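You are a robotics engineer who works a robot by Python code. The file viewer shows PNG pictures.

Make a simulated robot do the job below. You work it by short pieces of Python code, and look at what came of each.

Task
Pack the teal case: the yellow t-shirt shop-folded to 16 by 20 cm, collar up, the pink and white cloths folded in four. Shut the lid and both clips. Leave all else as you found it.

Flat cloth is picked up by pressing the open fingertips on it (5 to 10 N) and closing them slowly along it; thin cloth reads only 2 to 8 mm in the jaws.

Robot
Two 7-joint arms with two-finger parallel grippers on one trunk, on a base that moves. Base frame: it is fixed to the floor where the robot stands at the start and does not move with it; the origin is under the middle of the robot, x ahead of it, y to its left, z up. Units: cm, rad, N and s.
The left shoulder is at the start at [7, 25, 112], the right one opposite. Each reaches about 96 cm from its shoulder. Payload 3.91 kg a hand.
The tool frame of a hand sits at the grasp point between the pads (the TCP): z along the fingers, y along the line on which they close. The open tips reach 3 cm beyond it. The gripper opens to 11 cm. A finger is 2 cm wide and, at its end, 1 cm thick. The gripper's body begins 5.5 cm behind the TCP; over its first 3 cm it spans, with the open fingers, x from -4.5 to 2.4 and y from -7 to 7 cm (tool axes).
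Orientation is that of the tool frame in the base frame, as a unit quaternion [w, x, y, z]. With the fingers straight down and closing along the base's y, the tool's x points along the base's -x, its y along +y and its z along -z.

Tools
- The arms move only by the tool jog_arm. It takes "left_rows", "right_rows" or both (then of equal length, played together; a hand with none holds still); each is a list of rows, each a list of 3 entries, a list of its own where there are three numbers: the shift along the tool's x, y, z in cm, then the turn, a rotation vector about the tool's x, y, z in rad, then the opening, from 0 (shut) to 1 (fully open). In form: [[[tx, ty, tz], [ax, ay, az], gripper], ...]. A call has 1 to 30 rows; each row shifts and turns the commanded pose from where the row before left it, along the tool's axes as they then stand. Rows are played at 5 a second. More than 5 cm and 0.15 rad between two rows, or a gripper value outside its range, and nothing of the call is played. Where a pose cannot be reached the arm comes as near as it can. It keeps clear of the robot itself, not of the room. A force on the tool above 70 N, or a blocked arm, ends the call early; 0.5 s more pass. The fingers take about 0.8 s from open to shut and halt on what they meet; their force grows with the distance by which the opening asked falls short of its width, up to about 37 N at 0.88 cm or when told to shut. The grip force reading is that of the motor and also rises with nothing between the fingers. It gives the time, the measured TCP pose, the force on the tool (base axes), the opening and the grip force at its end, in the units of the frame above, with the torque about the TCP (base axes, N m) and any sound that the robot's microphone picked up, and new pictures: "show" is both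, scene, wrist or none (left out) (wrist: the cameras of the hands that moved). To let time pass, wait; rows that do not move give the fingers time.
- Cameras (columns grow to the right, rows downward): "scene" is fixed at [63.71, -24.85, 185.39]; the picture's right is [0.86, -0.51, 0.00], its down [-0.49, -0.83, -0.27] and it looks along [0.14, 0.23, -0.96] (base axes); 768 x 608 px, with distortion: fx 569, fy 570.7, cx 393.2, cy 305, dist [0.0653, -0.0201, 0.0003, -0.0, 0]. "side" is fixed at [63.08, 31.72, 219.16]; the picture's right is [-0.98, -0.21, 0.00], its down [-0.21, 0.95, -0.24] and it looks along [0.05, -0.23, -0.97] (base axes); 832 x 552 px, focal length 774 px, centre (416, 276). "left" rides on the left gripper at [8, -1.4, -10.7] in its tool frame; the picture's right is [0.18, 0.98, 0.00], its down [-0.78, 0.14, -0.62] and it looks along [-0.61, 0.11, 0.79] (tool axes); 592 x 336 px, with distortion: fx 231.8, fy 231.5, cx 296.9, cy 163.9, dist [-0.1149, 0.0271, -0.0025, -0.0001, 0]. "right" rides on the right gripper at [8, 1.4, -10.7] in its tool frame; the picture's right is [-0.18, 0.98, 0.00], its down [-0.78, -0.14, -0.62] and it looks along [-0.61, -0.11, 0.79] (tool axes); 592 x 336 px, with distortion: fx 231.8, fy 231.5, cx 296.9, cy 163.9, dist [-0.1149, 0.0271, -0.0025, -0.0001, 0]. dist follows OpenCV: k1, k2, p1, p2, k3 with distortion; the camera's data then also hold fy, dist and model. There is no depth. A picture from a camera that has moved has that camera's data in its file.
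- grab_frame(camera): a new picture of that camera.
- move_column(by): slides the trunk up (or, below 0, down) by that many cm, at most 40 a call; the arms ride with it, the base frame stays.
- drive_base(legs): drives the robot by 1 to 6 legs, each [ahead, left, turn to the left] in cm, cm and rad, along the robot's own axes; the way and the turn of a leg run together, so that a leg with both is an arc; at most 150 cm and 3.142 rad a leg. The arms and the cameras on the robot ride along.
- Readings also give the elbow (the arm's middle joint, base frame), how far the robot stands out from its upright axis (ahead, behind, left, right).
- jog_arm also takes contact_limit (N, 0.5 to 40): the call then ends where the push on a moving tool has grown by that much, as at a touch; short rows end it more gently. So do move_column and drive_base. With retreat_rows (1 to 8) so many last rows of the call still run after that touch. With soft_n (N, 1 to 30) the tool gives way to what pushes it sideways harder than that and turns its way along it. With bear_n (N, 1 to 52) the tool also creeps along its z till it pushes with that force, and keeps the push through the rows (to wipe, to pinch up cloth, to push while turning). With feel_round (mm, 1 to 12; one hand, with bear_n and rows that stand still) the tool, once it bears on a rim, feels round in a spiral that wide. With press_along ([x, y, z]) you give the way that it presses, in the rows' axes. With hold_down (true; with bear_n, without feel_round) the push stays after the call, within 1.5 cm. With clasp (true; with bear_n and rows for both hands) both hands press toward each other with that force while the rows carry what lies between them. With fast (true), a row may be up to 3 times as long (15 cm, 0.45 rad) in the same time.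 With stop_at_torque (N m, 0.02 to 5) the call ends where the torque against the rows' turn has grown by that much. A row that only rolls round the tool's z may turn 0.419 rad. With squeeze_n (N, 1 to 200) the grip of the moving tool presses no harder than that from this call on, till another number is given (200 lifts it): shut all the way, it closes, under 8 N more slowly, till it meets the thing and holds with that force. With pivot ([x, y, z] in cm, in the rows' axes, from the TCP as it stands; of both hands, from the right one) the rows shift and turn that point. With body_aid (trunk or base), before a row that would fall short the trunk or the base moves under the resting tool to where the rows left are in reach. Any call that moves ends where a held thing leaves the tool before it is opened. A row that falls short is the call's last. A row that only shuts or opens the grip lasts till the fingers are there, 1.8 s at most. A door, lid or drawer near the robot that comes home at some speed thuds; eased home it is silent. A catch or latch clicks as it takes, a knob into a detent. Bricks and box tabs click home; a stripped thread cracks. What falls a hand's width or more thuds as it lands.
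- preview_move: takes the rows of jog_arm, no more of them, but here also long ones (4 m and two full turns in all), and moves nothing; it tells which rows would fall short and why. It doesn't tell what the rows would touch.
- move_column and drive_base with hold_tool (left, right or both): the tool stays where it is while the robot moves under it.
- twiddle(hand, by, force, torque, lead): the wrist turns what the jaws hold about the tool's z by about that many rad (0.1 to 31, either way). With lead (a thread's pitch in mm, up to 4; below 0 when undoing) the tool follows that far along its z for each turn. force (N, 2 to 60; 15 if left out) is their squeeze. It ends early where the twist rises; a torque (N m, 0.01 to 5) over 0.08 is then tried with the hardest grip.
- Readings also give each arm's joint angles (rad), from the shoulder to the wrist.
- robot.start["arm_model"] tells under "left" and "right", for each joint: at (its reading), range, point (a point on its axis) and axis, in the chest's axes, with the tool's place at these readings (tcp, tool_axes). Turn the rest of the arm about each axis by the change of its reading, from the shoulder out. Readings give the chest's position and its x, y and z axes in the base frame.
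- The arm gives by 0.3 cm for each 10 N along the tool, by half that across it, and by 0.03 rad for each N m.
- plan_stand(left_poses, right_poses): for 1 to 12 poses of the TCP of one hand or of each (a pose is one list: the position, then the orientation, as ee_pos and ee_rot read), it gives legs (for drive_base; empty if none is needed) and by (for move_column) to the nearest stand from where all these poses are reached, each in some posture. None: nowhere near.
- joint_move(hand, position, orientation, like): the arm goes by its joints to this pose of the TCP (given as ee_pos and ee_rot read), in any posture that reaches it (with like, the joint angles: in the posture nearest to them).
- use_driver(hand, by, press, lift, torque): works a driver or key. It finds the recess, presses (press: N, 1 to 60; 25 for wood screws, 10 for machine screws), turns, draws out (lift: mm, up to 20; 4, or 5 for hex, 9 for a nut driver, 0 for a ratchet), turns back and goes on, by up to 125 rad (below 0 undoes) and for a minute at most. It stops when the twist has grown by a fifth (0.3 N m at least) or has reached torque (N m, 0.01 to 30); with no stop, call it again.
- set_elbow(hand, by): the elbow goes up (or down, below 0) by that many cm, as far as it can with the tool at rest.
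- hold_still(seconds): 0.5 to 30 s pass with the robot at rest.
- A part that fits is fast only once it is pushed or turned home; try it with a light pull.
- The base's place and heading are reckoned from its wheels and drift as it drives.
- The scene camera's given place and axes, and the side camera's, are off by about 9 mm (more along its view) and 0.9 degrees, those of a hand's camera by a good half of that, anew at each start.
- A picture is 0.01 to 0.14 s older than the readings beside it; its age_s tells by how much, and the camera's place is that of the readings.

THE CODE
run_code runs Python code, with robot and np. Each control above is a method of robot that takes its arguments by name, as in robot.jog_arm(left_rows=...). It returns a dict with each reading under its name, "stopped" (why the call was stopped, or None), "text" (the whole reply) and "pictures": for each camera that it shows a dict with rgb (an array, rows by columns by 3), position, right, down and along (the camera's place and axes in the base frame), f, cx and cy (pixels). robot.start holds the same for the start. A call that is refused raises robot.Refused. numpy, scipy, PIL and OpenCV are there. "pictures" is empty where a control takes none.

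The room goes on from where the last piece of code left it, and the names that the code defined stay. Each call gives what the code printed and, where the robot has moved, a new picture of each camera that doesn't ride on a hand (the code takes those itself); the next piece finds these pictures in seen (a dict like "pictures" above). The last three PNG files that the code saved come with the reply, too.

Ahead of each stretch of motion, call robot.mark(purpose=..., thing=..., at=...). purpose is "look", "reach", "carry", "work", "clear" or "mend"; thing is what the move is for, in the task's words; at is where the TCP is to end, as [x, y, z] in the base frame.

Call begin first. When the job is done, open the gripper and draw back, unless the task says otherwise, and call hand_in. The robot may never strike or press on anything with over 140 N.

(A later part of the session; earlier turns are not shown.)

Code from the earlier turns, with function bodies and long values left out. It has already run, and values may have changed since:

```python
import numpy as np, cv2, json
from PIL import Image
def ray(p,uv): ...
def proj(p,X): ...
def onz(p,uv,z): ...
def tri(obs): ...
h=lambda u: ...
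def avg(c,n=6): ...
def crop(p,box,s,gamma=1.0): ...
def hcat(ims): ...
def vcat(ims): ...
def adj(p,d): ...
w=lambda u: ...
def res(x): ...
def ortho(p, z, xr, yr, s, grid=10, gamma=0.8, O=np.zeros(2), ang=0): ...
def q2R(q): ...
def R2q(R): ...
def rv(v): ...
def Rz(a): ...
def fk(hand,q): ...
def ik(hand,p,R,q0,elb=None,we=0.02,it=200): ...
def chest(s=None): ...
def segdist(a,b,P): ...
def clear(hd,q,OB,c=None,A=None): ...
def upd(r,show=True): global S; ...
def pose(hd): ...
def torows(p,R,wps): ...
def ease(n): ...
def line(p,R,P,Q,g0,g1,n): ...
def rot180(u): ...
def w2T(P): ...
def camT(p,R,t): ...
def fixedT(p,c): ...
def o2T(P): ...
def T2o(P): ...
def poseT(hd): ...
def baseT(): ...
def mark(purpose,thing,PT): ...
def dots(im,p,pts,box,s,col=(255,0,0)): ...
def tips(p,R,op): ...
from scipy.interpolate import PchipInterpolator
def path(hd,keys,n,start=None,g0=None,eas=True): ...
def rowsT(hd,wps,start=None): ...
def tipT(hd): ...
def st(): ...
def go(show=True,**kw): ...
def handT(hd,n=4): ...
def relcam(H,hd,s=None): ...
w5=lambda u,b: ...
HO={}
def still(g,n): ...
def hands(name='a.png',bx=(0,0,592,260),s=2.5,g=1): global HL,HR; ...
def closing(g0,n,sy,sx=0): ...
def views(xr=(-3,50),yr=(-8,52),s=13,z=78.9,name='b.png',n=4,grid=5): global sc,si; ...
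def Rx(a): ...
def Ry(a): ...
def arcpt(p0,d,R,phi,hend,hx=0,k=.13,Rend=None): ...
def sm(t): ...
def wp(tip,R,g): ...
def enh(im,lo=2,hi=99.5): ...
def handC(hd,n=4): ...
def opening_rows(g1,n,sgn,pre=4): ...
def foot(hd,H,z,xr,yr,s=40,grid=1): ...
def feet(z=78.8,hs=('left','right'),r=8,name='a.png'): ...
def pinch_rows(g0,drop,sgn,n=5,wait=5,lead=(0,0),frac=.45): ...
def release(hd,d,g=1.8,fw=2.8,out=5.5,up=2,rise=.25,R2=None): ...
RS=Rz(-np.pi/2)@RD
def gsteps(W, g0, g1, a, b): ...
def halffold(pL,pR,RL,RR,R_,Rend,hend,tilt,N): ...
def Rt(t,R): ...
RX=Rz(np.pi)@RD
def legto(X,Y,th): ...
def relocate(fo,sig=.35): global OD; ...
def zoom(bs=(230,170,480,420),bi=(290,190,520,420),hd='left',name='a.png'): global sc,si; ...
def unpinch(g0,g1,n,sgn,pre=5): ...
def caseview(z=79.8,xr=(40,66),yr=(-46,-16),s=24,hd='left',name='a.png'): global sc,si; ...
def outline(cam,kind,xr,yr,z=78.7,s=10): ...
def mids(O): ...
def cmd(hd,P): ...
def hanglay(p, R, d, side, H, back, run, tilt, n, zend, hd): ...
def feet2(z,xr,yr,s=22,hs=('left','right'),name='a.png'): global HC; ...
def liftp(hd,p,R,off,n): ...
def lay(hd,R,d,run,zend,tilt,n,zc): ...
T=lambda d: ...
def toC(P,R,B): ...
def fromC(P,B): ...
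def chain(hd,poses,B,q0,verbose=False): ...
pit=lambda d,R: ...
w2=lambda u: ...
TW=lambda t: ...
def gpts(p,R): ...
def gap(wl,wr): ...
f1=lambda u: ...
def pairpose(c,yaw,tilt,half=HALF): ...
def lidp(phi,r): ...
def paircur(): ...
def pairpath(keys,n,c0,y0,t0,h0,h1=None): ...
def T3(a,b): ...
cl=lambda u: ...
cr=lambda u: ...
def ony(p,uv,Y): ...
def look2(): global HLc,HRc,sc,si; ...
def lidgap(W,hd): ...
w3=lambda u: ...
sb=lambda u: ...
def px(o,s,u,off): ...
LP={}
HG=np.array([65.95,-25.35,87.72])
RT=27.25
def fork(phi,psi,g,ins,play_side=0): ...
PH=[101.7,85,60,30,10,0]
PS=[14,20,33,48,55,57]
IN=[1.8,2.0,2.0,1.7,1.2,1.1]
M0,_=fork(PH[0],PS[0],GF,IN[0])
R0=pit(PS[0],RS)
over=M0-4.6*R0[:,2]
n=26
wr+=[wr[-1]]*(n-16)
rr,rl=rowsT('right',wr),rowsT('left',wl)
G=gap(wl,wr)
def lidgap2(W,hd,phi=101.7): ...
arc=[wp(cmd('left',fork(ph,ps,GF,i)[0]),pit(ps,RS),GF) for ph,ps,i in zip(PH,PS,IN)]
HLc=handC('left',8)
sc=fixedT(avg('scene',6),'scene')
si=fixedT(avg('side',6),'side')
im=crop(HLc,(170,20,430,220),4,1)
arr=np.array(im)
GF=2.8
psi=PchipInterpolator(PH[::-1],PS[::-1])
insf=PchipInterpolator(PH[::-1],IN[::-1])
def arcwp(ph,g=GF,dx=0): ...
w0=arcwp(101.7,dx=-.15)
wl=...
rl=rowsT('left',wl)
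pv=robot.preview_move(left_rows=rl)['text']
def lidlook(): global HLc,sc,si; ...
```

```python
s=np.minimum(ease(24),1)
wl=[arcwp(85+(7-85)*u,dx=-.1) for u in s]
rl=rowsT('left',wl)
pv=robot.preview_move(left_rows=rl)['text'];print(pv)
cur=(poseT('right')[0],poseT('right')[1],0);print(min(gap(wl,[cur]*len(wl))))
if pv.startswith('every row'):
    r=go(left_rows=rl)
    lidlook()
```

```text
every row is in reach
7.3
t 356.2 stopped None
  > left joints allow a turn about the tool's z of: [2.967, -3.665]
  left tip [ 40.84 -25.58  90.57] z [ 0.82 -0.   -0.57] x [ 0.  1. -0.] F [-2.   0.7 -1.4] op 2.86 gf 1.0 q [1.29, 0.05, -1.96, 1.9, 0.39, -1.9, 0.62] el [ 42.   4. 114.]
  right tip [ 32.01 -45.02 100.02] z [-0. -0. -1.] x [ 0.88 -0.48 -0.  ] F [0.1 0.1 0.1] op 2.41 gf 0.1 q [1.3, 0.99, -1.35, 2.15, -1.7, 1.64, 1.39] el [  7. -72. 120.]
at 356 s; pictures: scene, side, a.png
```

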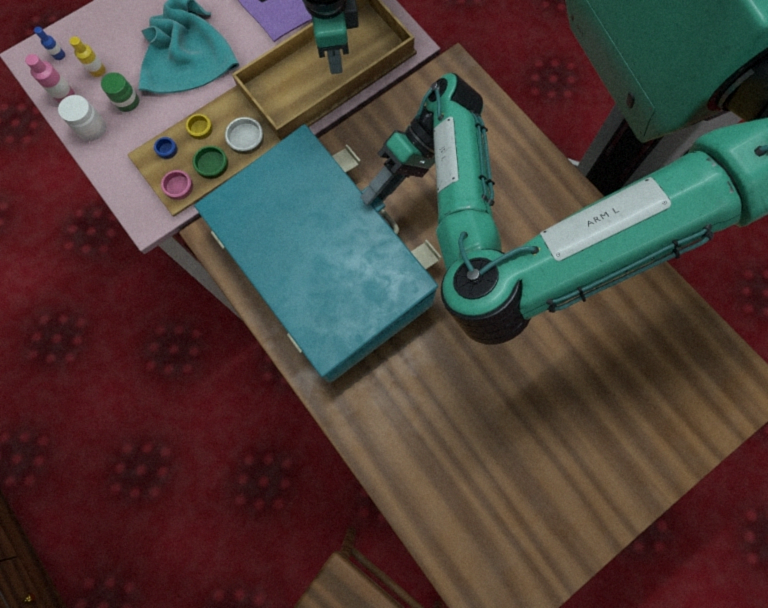

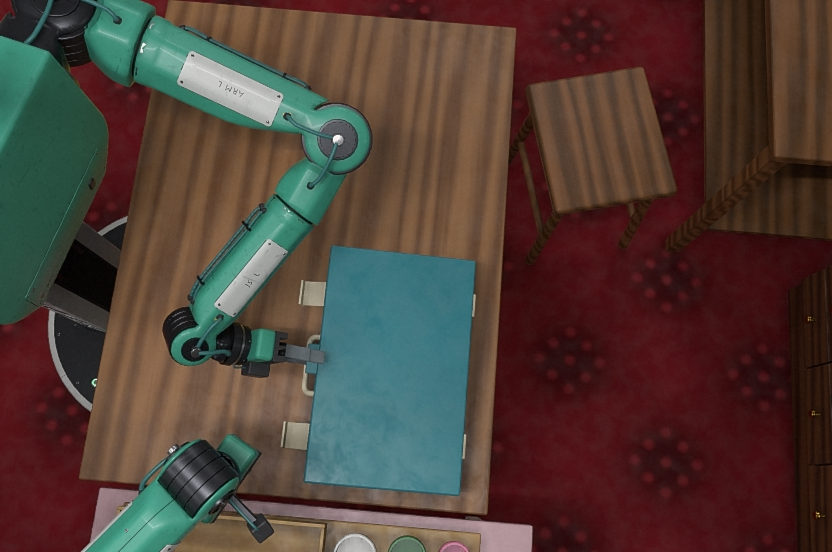

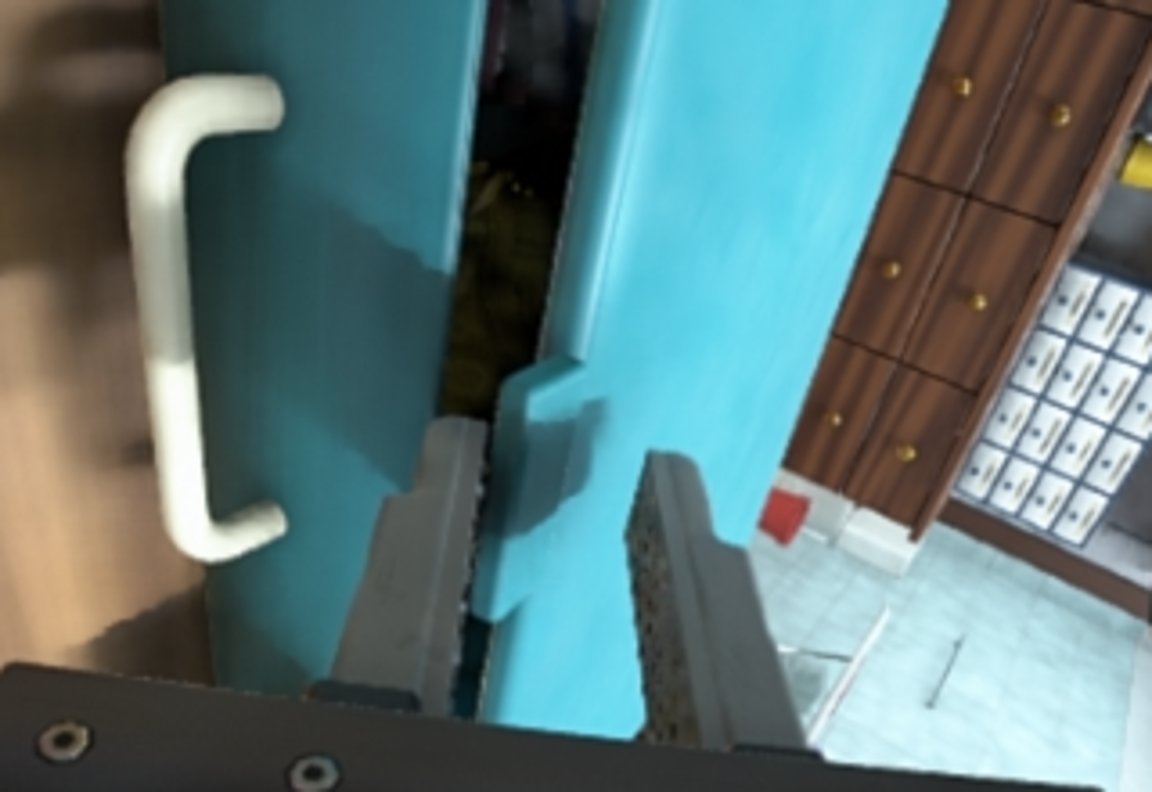

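```python
wl=[arcwp(ph,dx=-.2) for ph in(5.8,4.4,3.1,2,1.1,.4,-.2,-.5)]
rl=rowsT('left',wl)
r=go(left_rows=rl,contact_limit=8)
lidlook()
hcat([crop(sc,(180,110,480,400),2.6),crop(si,(270,230,500,510),2.7)]).save('b.png')
```

```text
t 358.3 stopped None
  > left joints allow a turn about the tool's z of: [4.189, -3.491]
  > heard: thud
  left tip [ 40.82 -25.65  87.23] z [ 0.84  0.   -0.54] x [-0.  1.  0.] F [1.3 0.5 2.6] op 2.86 gf 2.0 q [1.25, 0.02, -2.03, 1.83, 0.33, -1.88, 0.66] el [ 41.   3. 112.]
  right tip [ 32.01 -45.01 100.03] z [-0. -0. -1.] x [ 0.88 -0.48 -0.  ] F [0.3 0.1 0.2] op 2.41 gf 0.1 q [1.3, 0.99, -1.35, 2.15, -1.7, 1.64, 1.38] el [  7. -72. 120.]
at 358 s; pictures: scene, side, a.png, b.png
```

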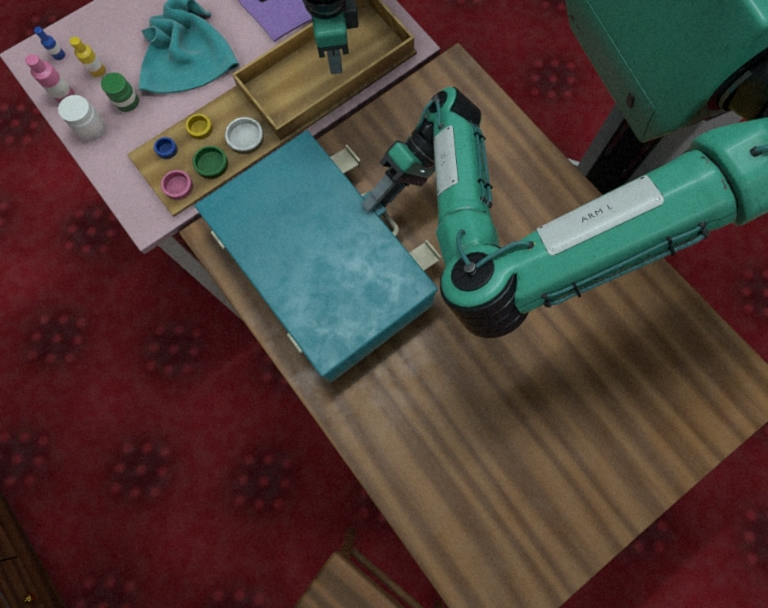

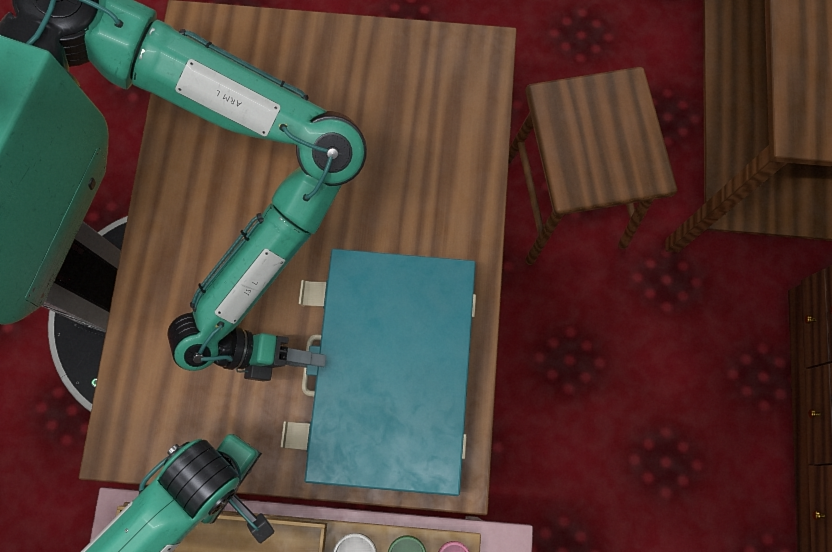

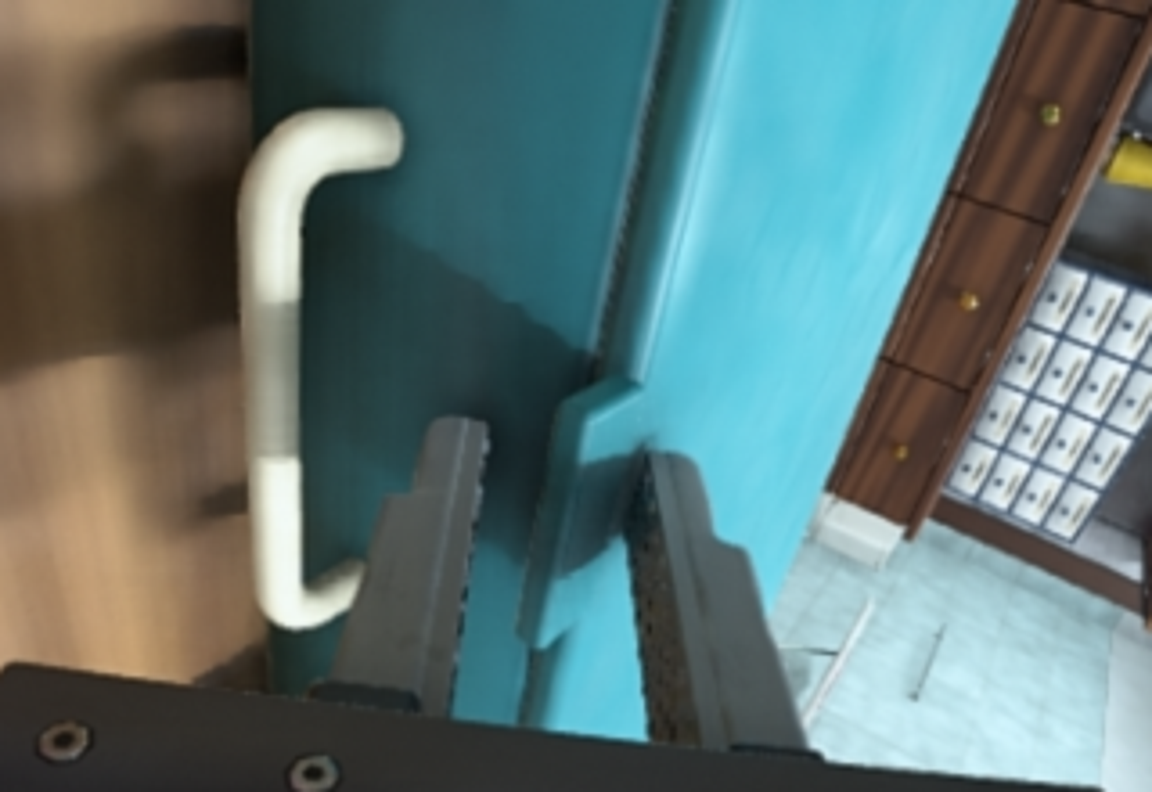

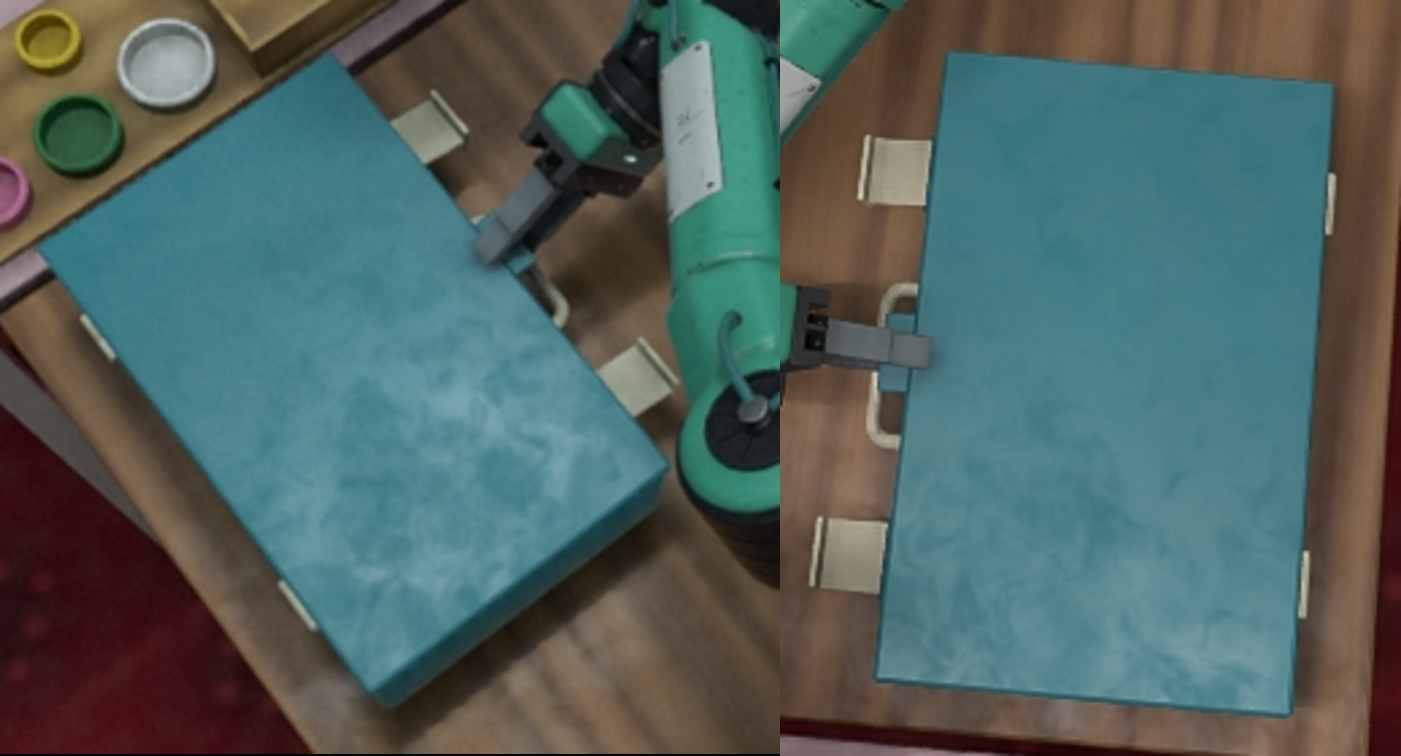

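```python
PC=48;RC=pit(PC,RS)
def tipE(E,R=RC): return np.array(E,float)-1.0*R[:,1]      # tips' middle for the upper finger's outer tip edge E
YL,YR=-12.8,-37.8
p=tipT('left');n=22
wl=path('left',[(.22,p+[-4.2,.3,.5],pit(55,RS),0),(.62,cmd('left',(32.6,-16.5,83.3)),pit(50,RS),0),(.85,cmd('left',tipE((33.9,YL,81.4))),RC,0),(1,cmd('left',tipE((35.4,YL,81.3))),RC,0)],n)
wl=gsteps(wl,2.86,0,9,10)
HP=np.array([49.5,-25.3,90.0])
wr=gsteps(path('right',[(.35,(38,-42,100),Rz(-.35)@RX,0),(.75,(48.5,-28,95),RX,0),(1,cmd('right',HP),RX,0)],n),2.4,10,6,12)
rr,rl=rowsT('right',wr),rowsT('left',wl)
pv=robot.preview_move(left_rows=rl,right_rows=rr)['text'];print(pv);G=gap(wl,wr);print(min(G))
print('lowest',min(gpts(a,b)[:,2].min() for a,b,_ in wl))
# the rest of the left hand's way, for reach
RCR=Rz(-.25)@pit(45,RS)
rest=[wl[-1],wp(tipE((39.8,YL,87.2)),RC,0),wp((31,-25,84),RC,0),wp(tipE((35.4,YR,81.3),RCR),RCR,0),wp(tipE((39.8,YR,87.2),RCR),RCR,0)]
print(robot.preview_move(left_rows=torows(*poseT('left'),rest),right_rows=torows(*poseT('right'),[wr[-1]]*5))['text'],gap(rest,[wr[-1]]*5))
if pv.startswith('every row') and min(G)>2.5:
    mark('reach','left clip of the teal case',wl[-1][0])
    r=go(left_rows=rl,right_rows=rr)
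    lidlook()
```

```text
every row is in reach
12.9
lowest 78.32742069809039
every row is in reach [16.1, 10.6, 16.3, 15.2, 9.2]
t 363.8 stopped None
  > left joints allow a turn about the tool's z of: [4.189, -3.84]
  > right joints allow a turn about the tool's z of: [2.094, -3.84]
  left tip [ 34.97 -12.94  80.48] z [ 0.74 -0.   -0.67] x [-0.  1. -0.] F [0.3 0.4 0.2] op 0.0 gf 28.5 q [1.15, 0.25, -2.17, 2.09, 0.24, -1.84, 0.79] el [ 41.  13. 109.]
  right tip [ 49.19 -25.03  90.01] z [-0.  0. -1.] x [ 1. -0. -0.] F [-0.  -0.1  0.4] op 10.02 gf 0.1 q [1.26, 0.31, -1.49, 1.52, -1.87, 1.54, 0.96] el [ 26. -54. 114.]
at 364 s; pictures: scene, side, a.png
```

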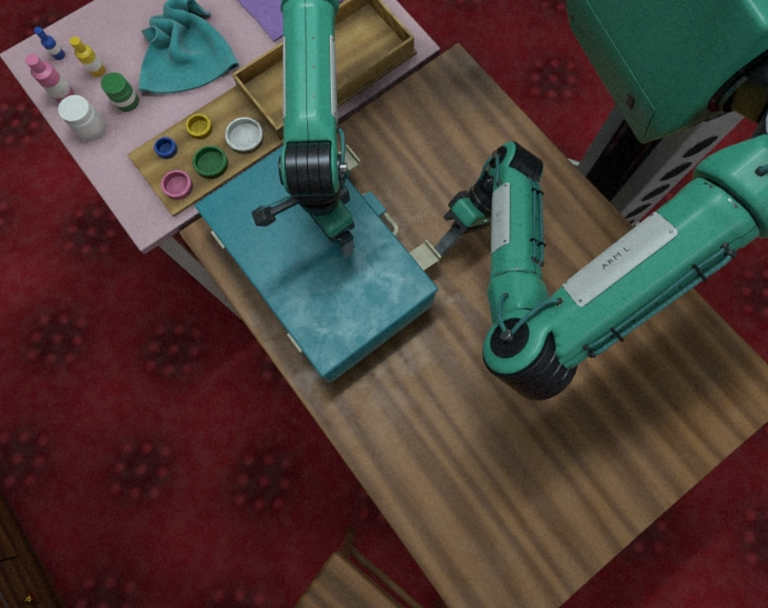

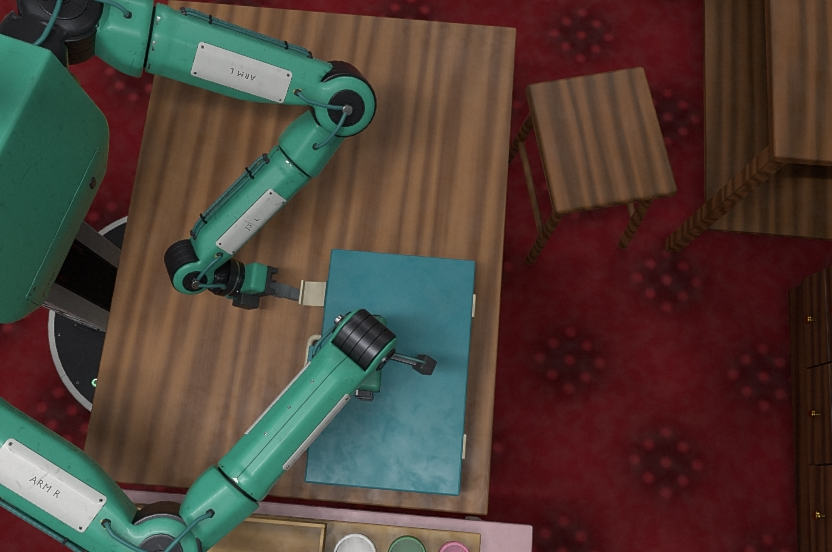

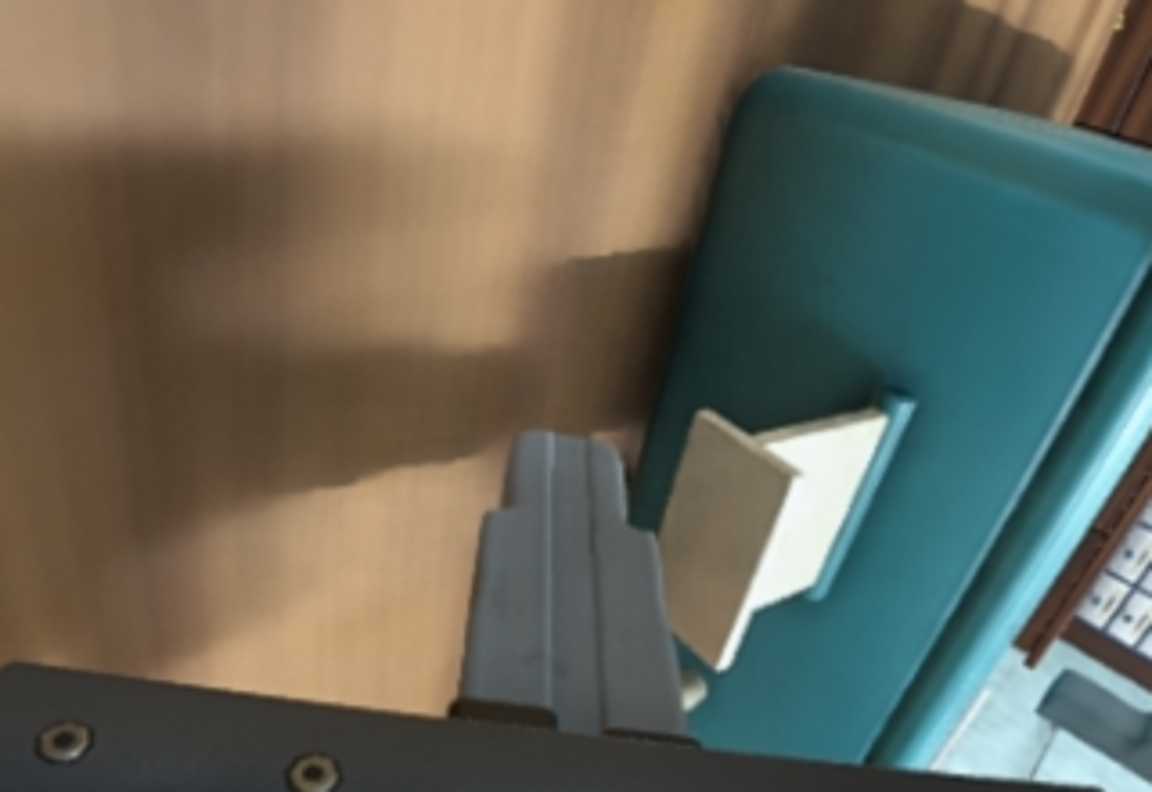

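```python
w4=lambda u:np.array([140,0])+(np.array(u,float)+.5)/3.6-.5
for nm,u,Y in[('lip',(703,410),-10.6),('hook',(797,473),-10.6),('hinge',(880,410),-10.6),('plate end',(755,436),-10.6),('hook -Y',(722,668),-15)]: print(nm,ony(HLc,w4(u),Y))
print('finger edge',ony(HLc,w4((615,452)),-11.75),ony(HLc,w4((655,533)),-11.7), 'model',tipT('left')+HO['left']+poseT('left')[1][:,1])
mark('work','teal case',(49.5,-25.3,91.5))
r=go(right_rows=[[[0,0,.7],[0,0,0],10/11],[[0,0,.4],[0,0,0],10/11]]+still(10,6),bear_n=28,hold_down=True)
```

```text
lip [ 36.04 -10.6   82.47]
hook [ 35.61 -10.6   84.69]
hinge [ 39.89 -10.6   84.36]
plate end [ 36.09 -10.6   83.56]
hook -Y [ 35.59 -15.    84.76]
finger edge [ 35.16 -11.75  81.42] [ 33.56 -11.7   83.56] model [ 35.33791708 -12.69237063  81.34655941]
t 365.6 stopped None
  > right joints allow a turn about the tool's z of: [2.443, -3.84]
  left tip [ 34.86 -13.02  80.49] z [ 0.74 -0.   -0.67] x [-0.  1. -0.] F [0.3 0.5 0.1] op 0.0 gf 28.2 q [1.15, 0.25, -2.17, 2.08, 0.24, -1.83, 0.79] el [ 41.  13. 109.]
  right tip [ 49.19 -25.01  88.03] z [ 0.  0. -1.] x [1. 0. 0.] F [-3.9 -3.2 28.4] op 9.97 gf 0.0 q [1.23, 0.3, -1.5, 1.49, -1.89, 1.51, 0.94] el [ 26. -54. 113.]
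at 366 s; pictures: scene, side
```

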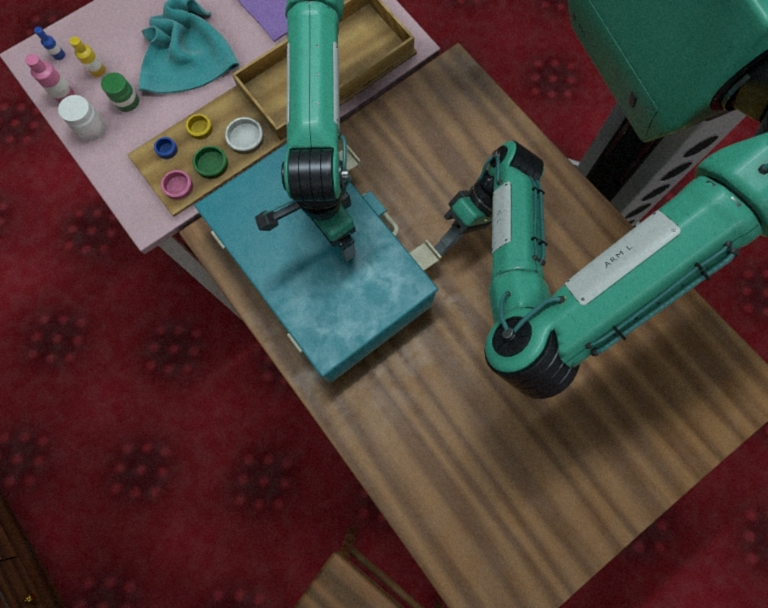

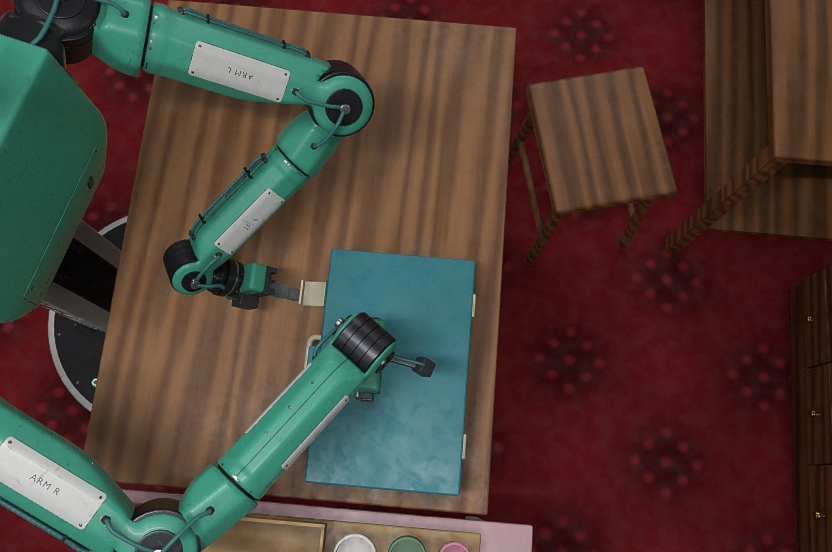

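```python
EP=[(36.2,81.5),(36.7,82.4),(36.55,83.6),(36.7,84.7),(37.05,85.75),(37.8,86.85),(38.6,87.5),(39.2,87.7),(39.7,87.7),(40.1,87.7),(40.45,87.7),(40.8,87.7)]
def clipway(Y,R,hd='left'): return [wp(cmd(hd,tipE((x,Y,zz-.12),R)),R,0) for x,zz in EP]
wl=clipway(YL,RC);rl=rowsT('left',wl)
pv=robot.preview_move(left_rows=rl)['text'];print(pv)
if pv.startswith('every row'):
    mark('work','left clip of the teal case',wl[-2][0])
    r=go(left_rows=rl,contact_limit=22)
    lidlook();print('E',tipT('left')+HO['left']+poseT('left')[1][:,1])
    hcat([crop(sc,(330,130,500,330),3.8),crop(si,(270,230,400,460),3.3)]).save('b.png')
```

```text
every row is in reach
t 370.3 stopped None
  > left joints allow a turn about the tool's z of: [4.189, -3.84]
  left tip [ 39.88 -12.96  86.79] z [ 0.74  0.   -0.68] x [0. 1. 0.] F [-12.7   2.2  -4.2] op 0.0 gf 28.4 q [1.3, 0.33, -2.08, 2.15, 0.36, -1.78, 0.69] el [ 43.  16. 115.]
  right tip [ 49.5  -24.95  88.04] z [ 0.    0.01 -1.  ] x [ 1.   -0.01  0.  ] F [ 7.6 -1.1 25.9] op 9.97 gf 0.2 q [1.23, 0.3, -1.5, 1.48, -1.9, 1.5, 0.94] el [ 26. -54. 113.]
E [ 40.24800294 -12.71732788  87.65265488]
at 370 s; pictures: scene, side, a.png, b.png
```

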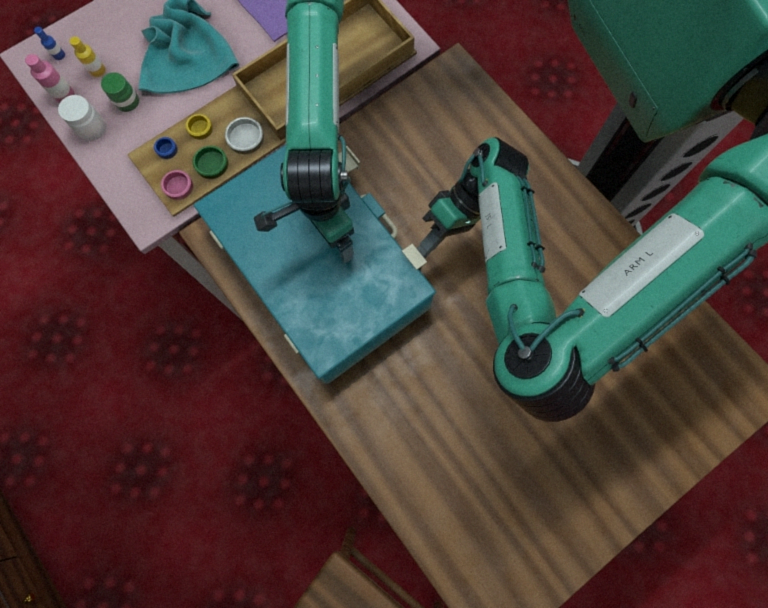

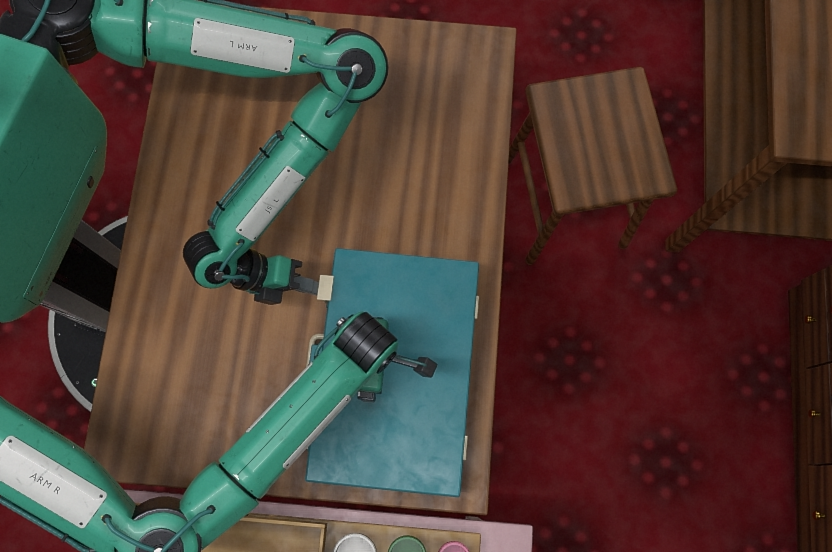

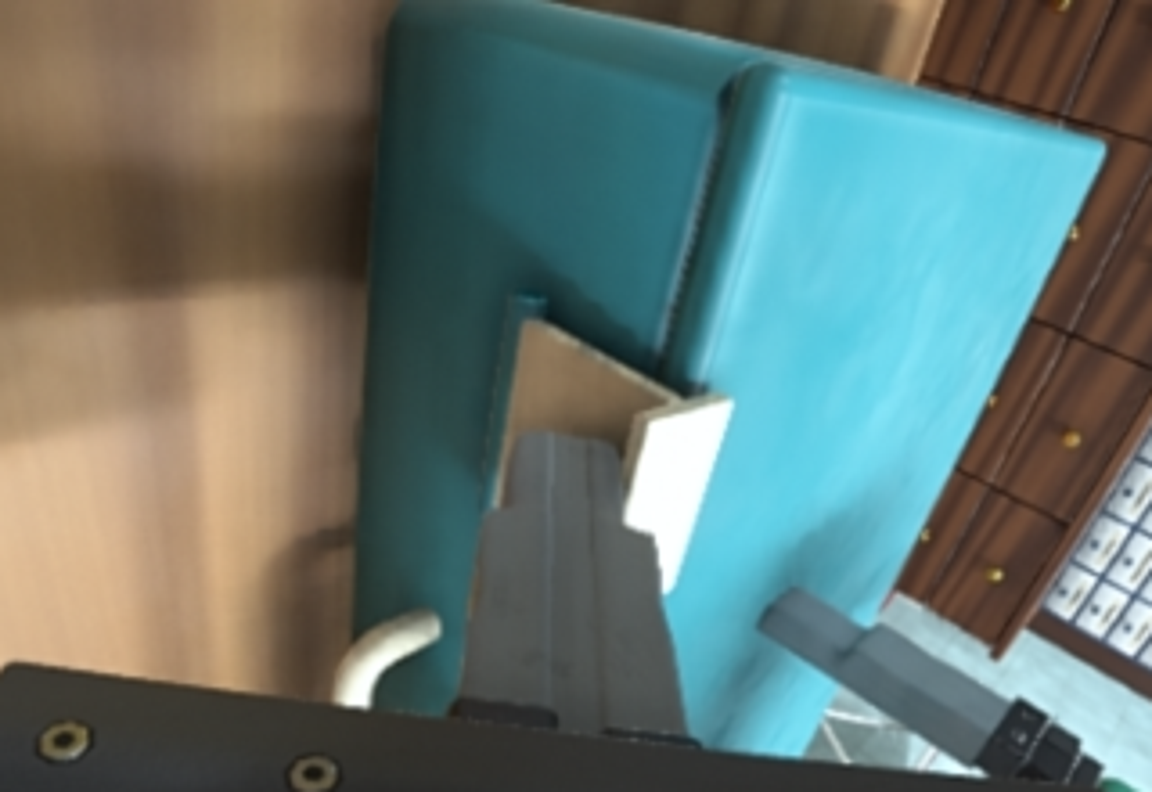

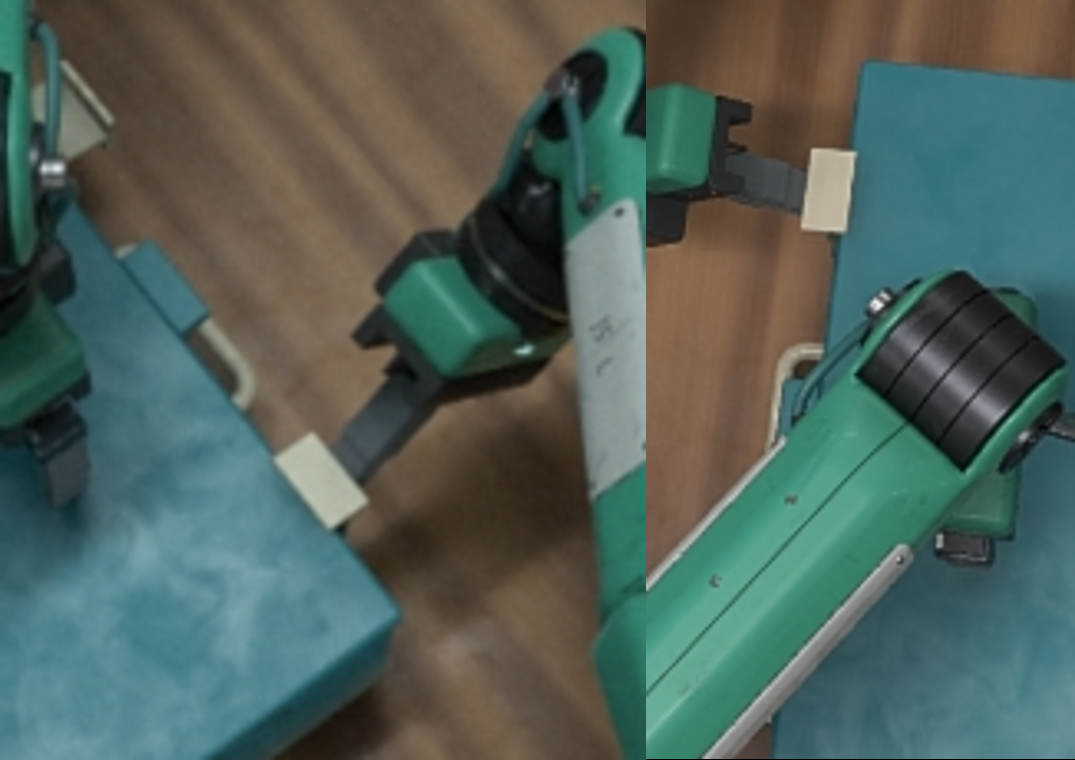

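```python
r=go(right_rows=still(10,5),bear_n=42,hold_down=True)
R=poseT('left')[1];v=R.T@np.array([.25,0,-.02])
r=go(left_rows=[[v.round(3).tolist(),[0,0,0],0]]*6,contact_limit=16)
lidlook();print('E',tipT('left')+HO['left']+poseT('left')[1][:,1])
hcat([crop(sc,(330,130,500,330),3.8),crop(si,(270,230,400,460),3.3)]).save('b.png')
```

```text
t 371.5 stopped None
  > right joints allow a turn about the tool's z of: [2.618, -3.84]
  left tip [ 39.9  -12.96  86.79] z [ 0.74  0.   -0.68] x [0. 1. 0.] F [-11.5   2.3  -3. ] op 0.0 gf 28.2 q [1.3, 0.34, -2.08, 2.14, 0.36, -1.78, 0.69] el [ 43.  16. 115.]
  right tip [ 49.51 -24.96  88.03] z [ 0.01  0.   -1.  ] x [ 1.   -0.01  0.01] F [ 3.5 -3.2 42.4] op 9.97 gf 0.1 q [1.23, 0.3, -1.5, 1.48, -1.9, 1.5, 0.94] el [ 26. -53. 113.]
t 373.2 stopped None
  > left joints allow a turn about the tool's z of: [4.189, -3.84]
  > heard: click
  left tip [ 40.95 -12.88  86.81] z [ 0.74  0.   -0.68] x [0.   1.   0.01] F [-21.6   7.1   2.7] op 0.0 gf 27.9 q [1.31, 0.35, -2.08, 2.13, 0.37, -1.75, 0.67] el [ 43.  16. 115.]
  right tip [ 49.84 -25.    88.06] z [ 0.02  0.   -1.  ] x [ 1.   -0.01  0.02] F [12.1 -5.5 42. ] op 10.0 gf 0.0 q [1.23, 0.3, -1.5, 1.47, -1.9, 1.5, 0.94] el [ 26. -53. 113.]
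E [ 41.32072585 -12.63735696  87.66618637]
at 373 s; pictures: scene, side, a.png, b.png
```

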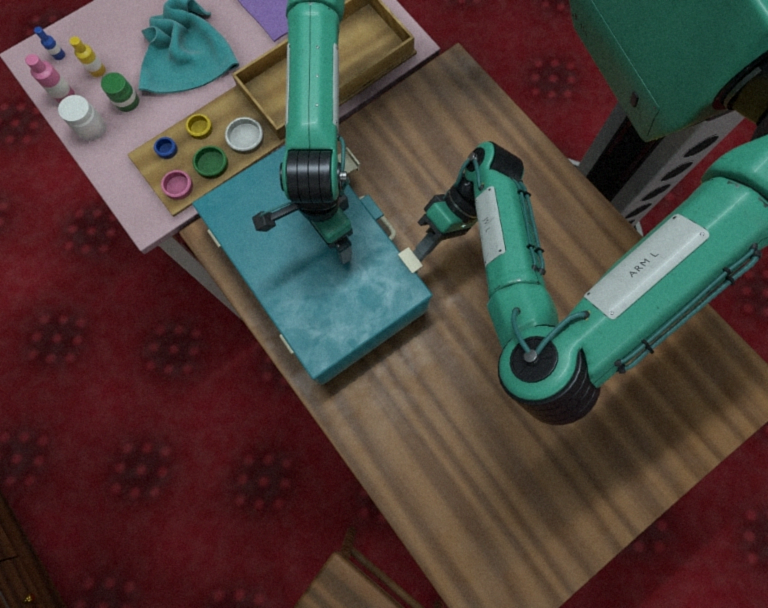

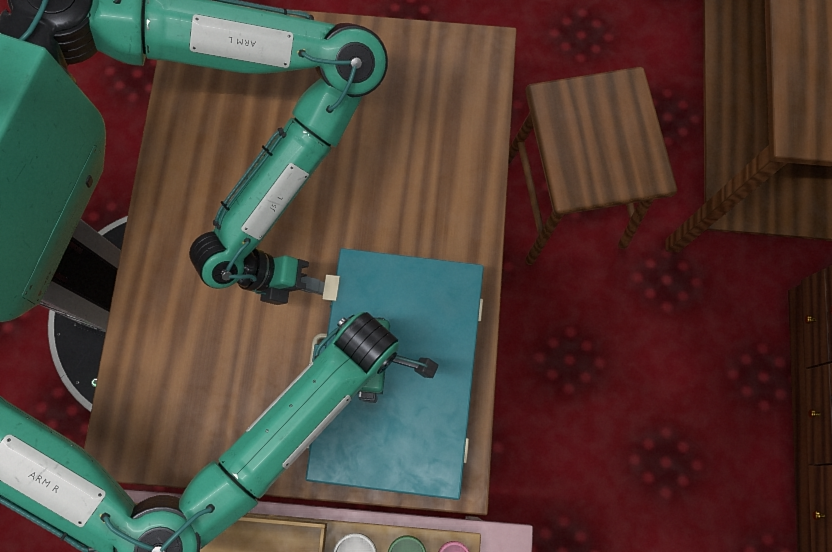

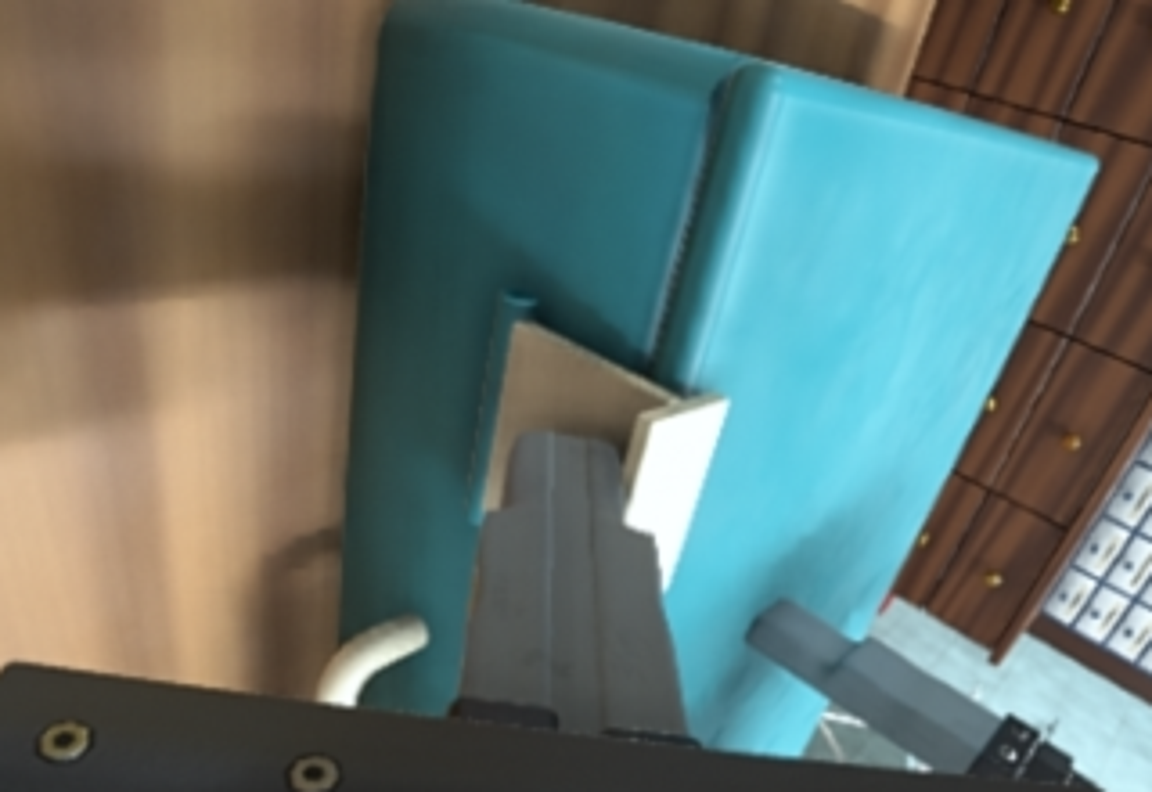

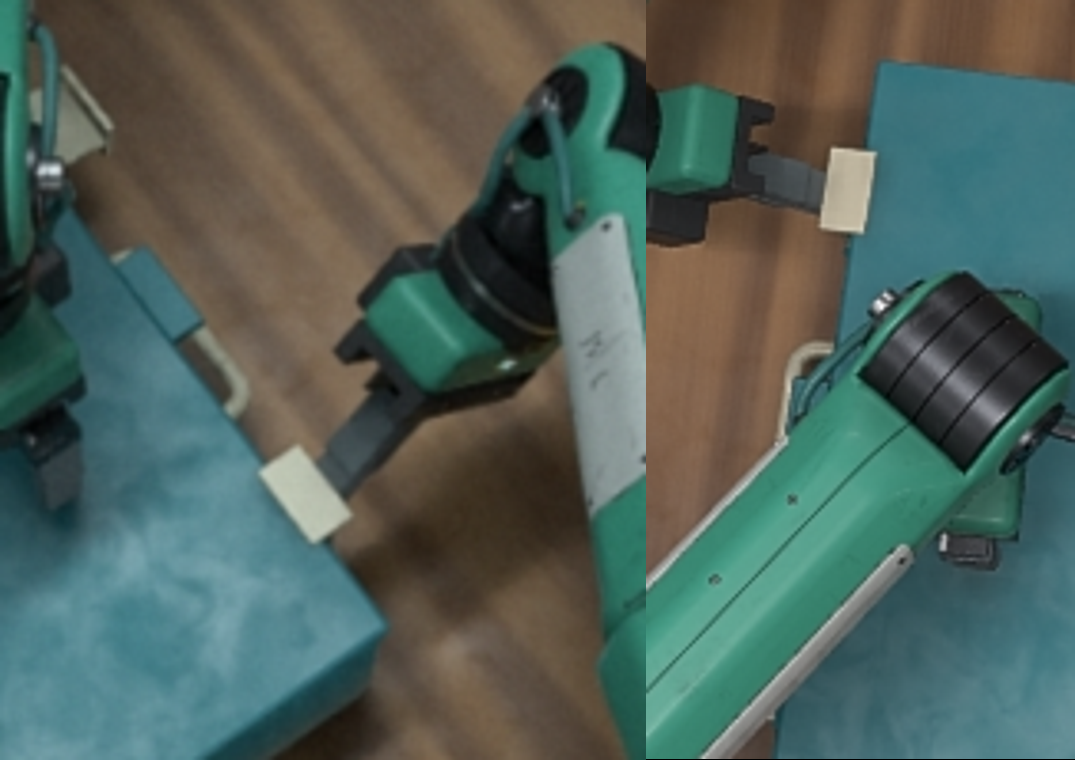

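```python
HLc=handC('left',12)
crop(HLc,(265,70,355,160),11,1).save('a.png')
Yp=-10.45
for nm,u in[('plate low',(524,321)),('plate top',(680,403)),('lip',(638,412)),('hook',(727,399))]: print(nm,ony(HLc,w4(u),Yp))
sc=fixedT(avg('scene',8),'scene');si=fixedT(avg('side',8),'side')
hcat([ortho(si,88.5,(32,70),(-49,-2),20,2),ortho(sc,88.5,(32,70),(-49,-2),20,2)]).save('b.png')
```

```text
plate low [ 41.72 -10.45  84.53]
plate top [ 41.64 -10.45  88.53]
lip [ 40.59 -10.45  88.38]
hook [ 42.68 -10.45  88.87]
at 373 s; pictures: a.png, b.png
```

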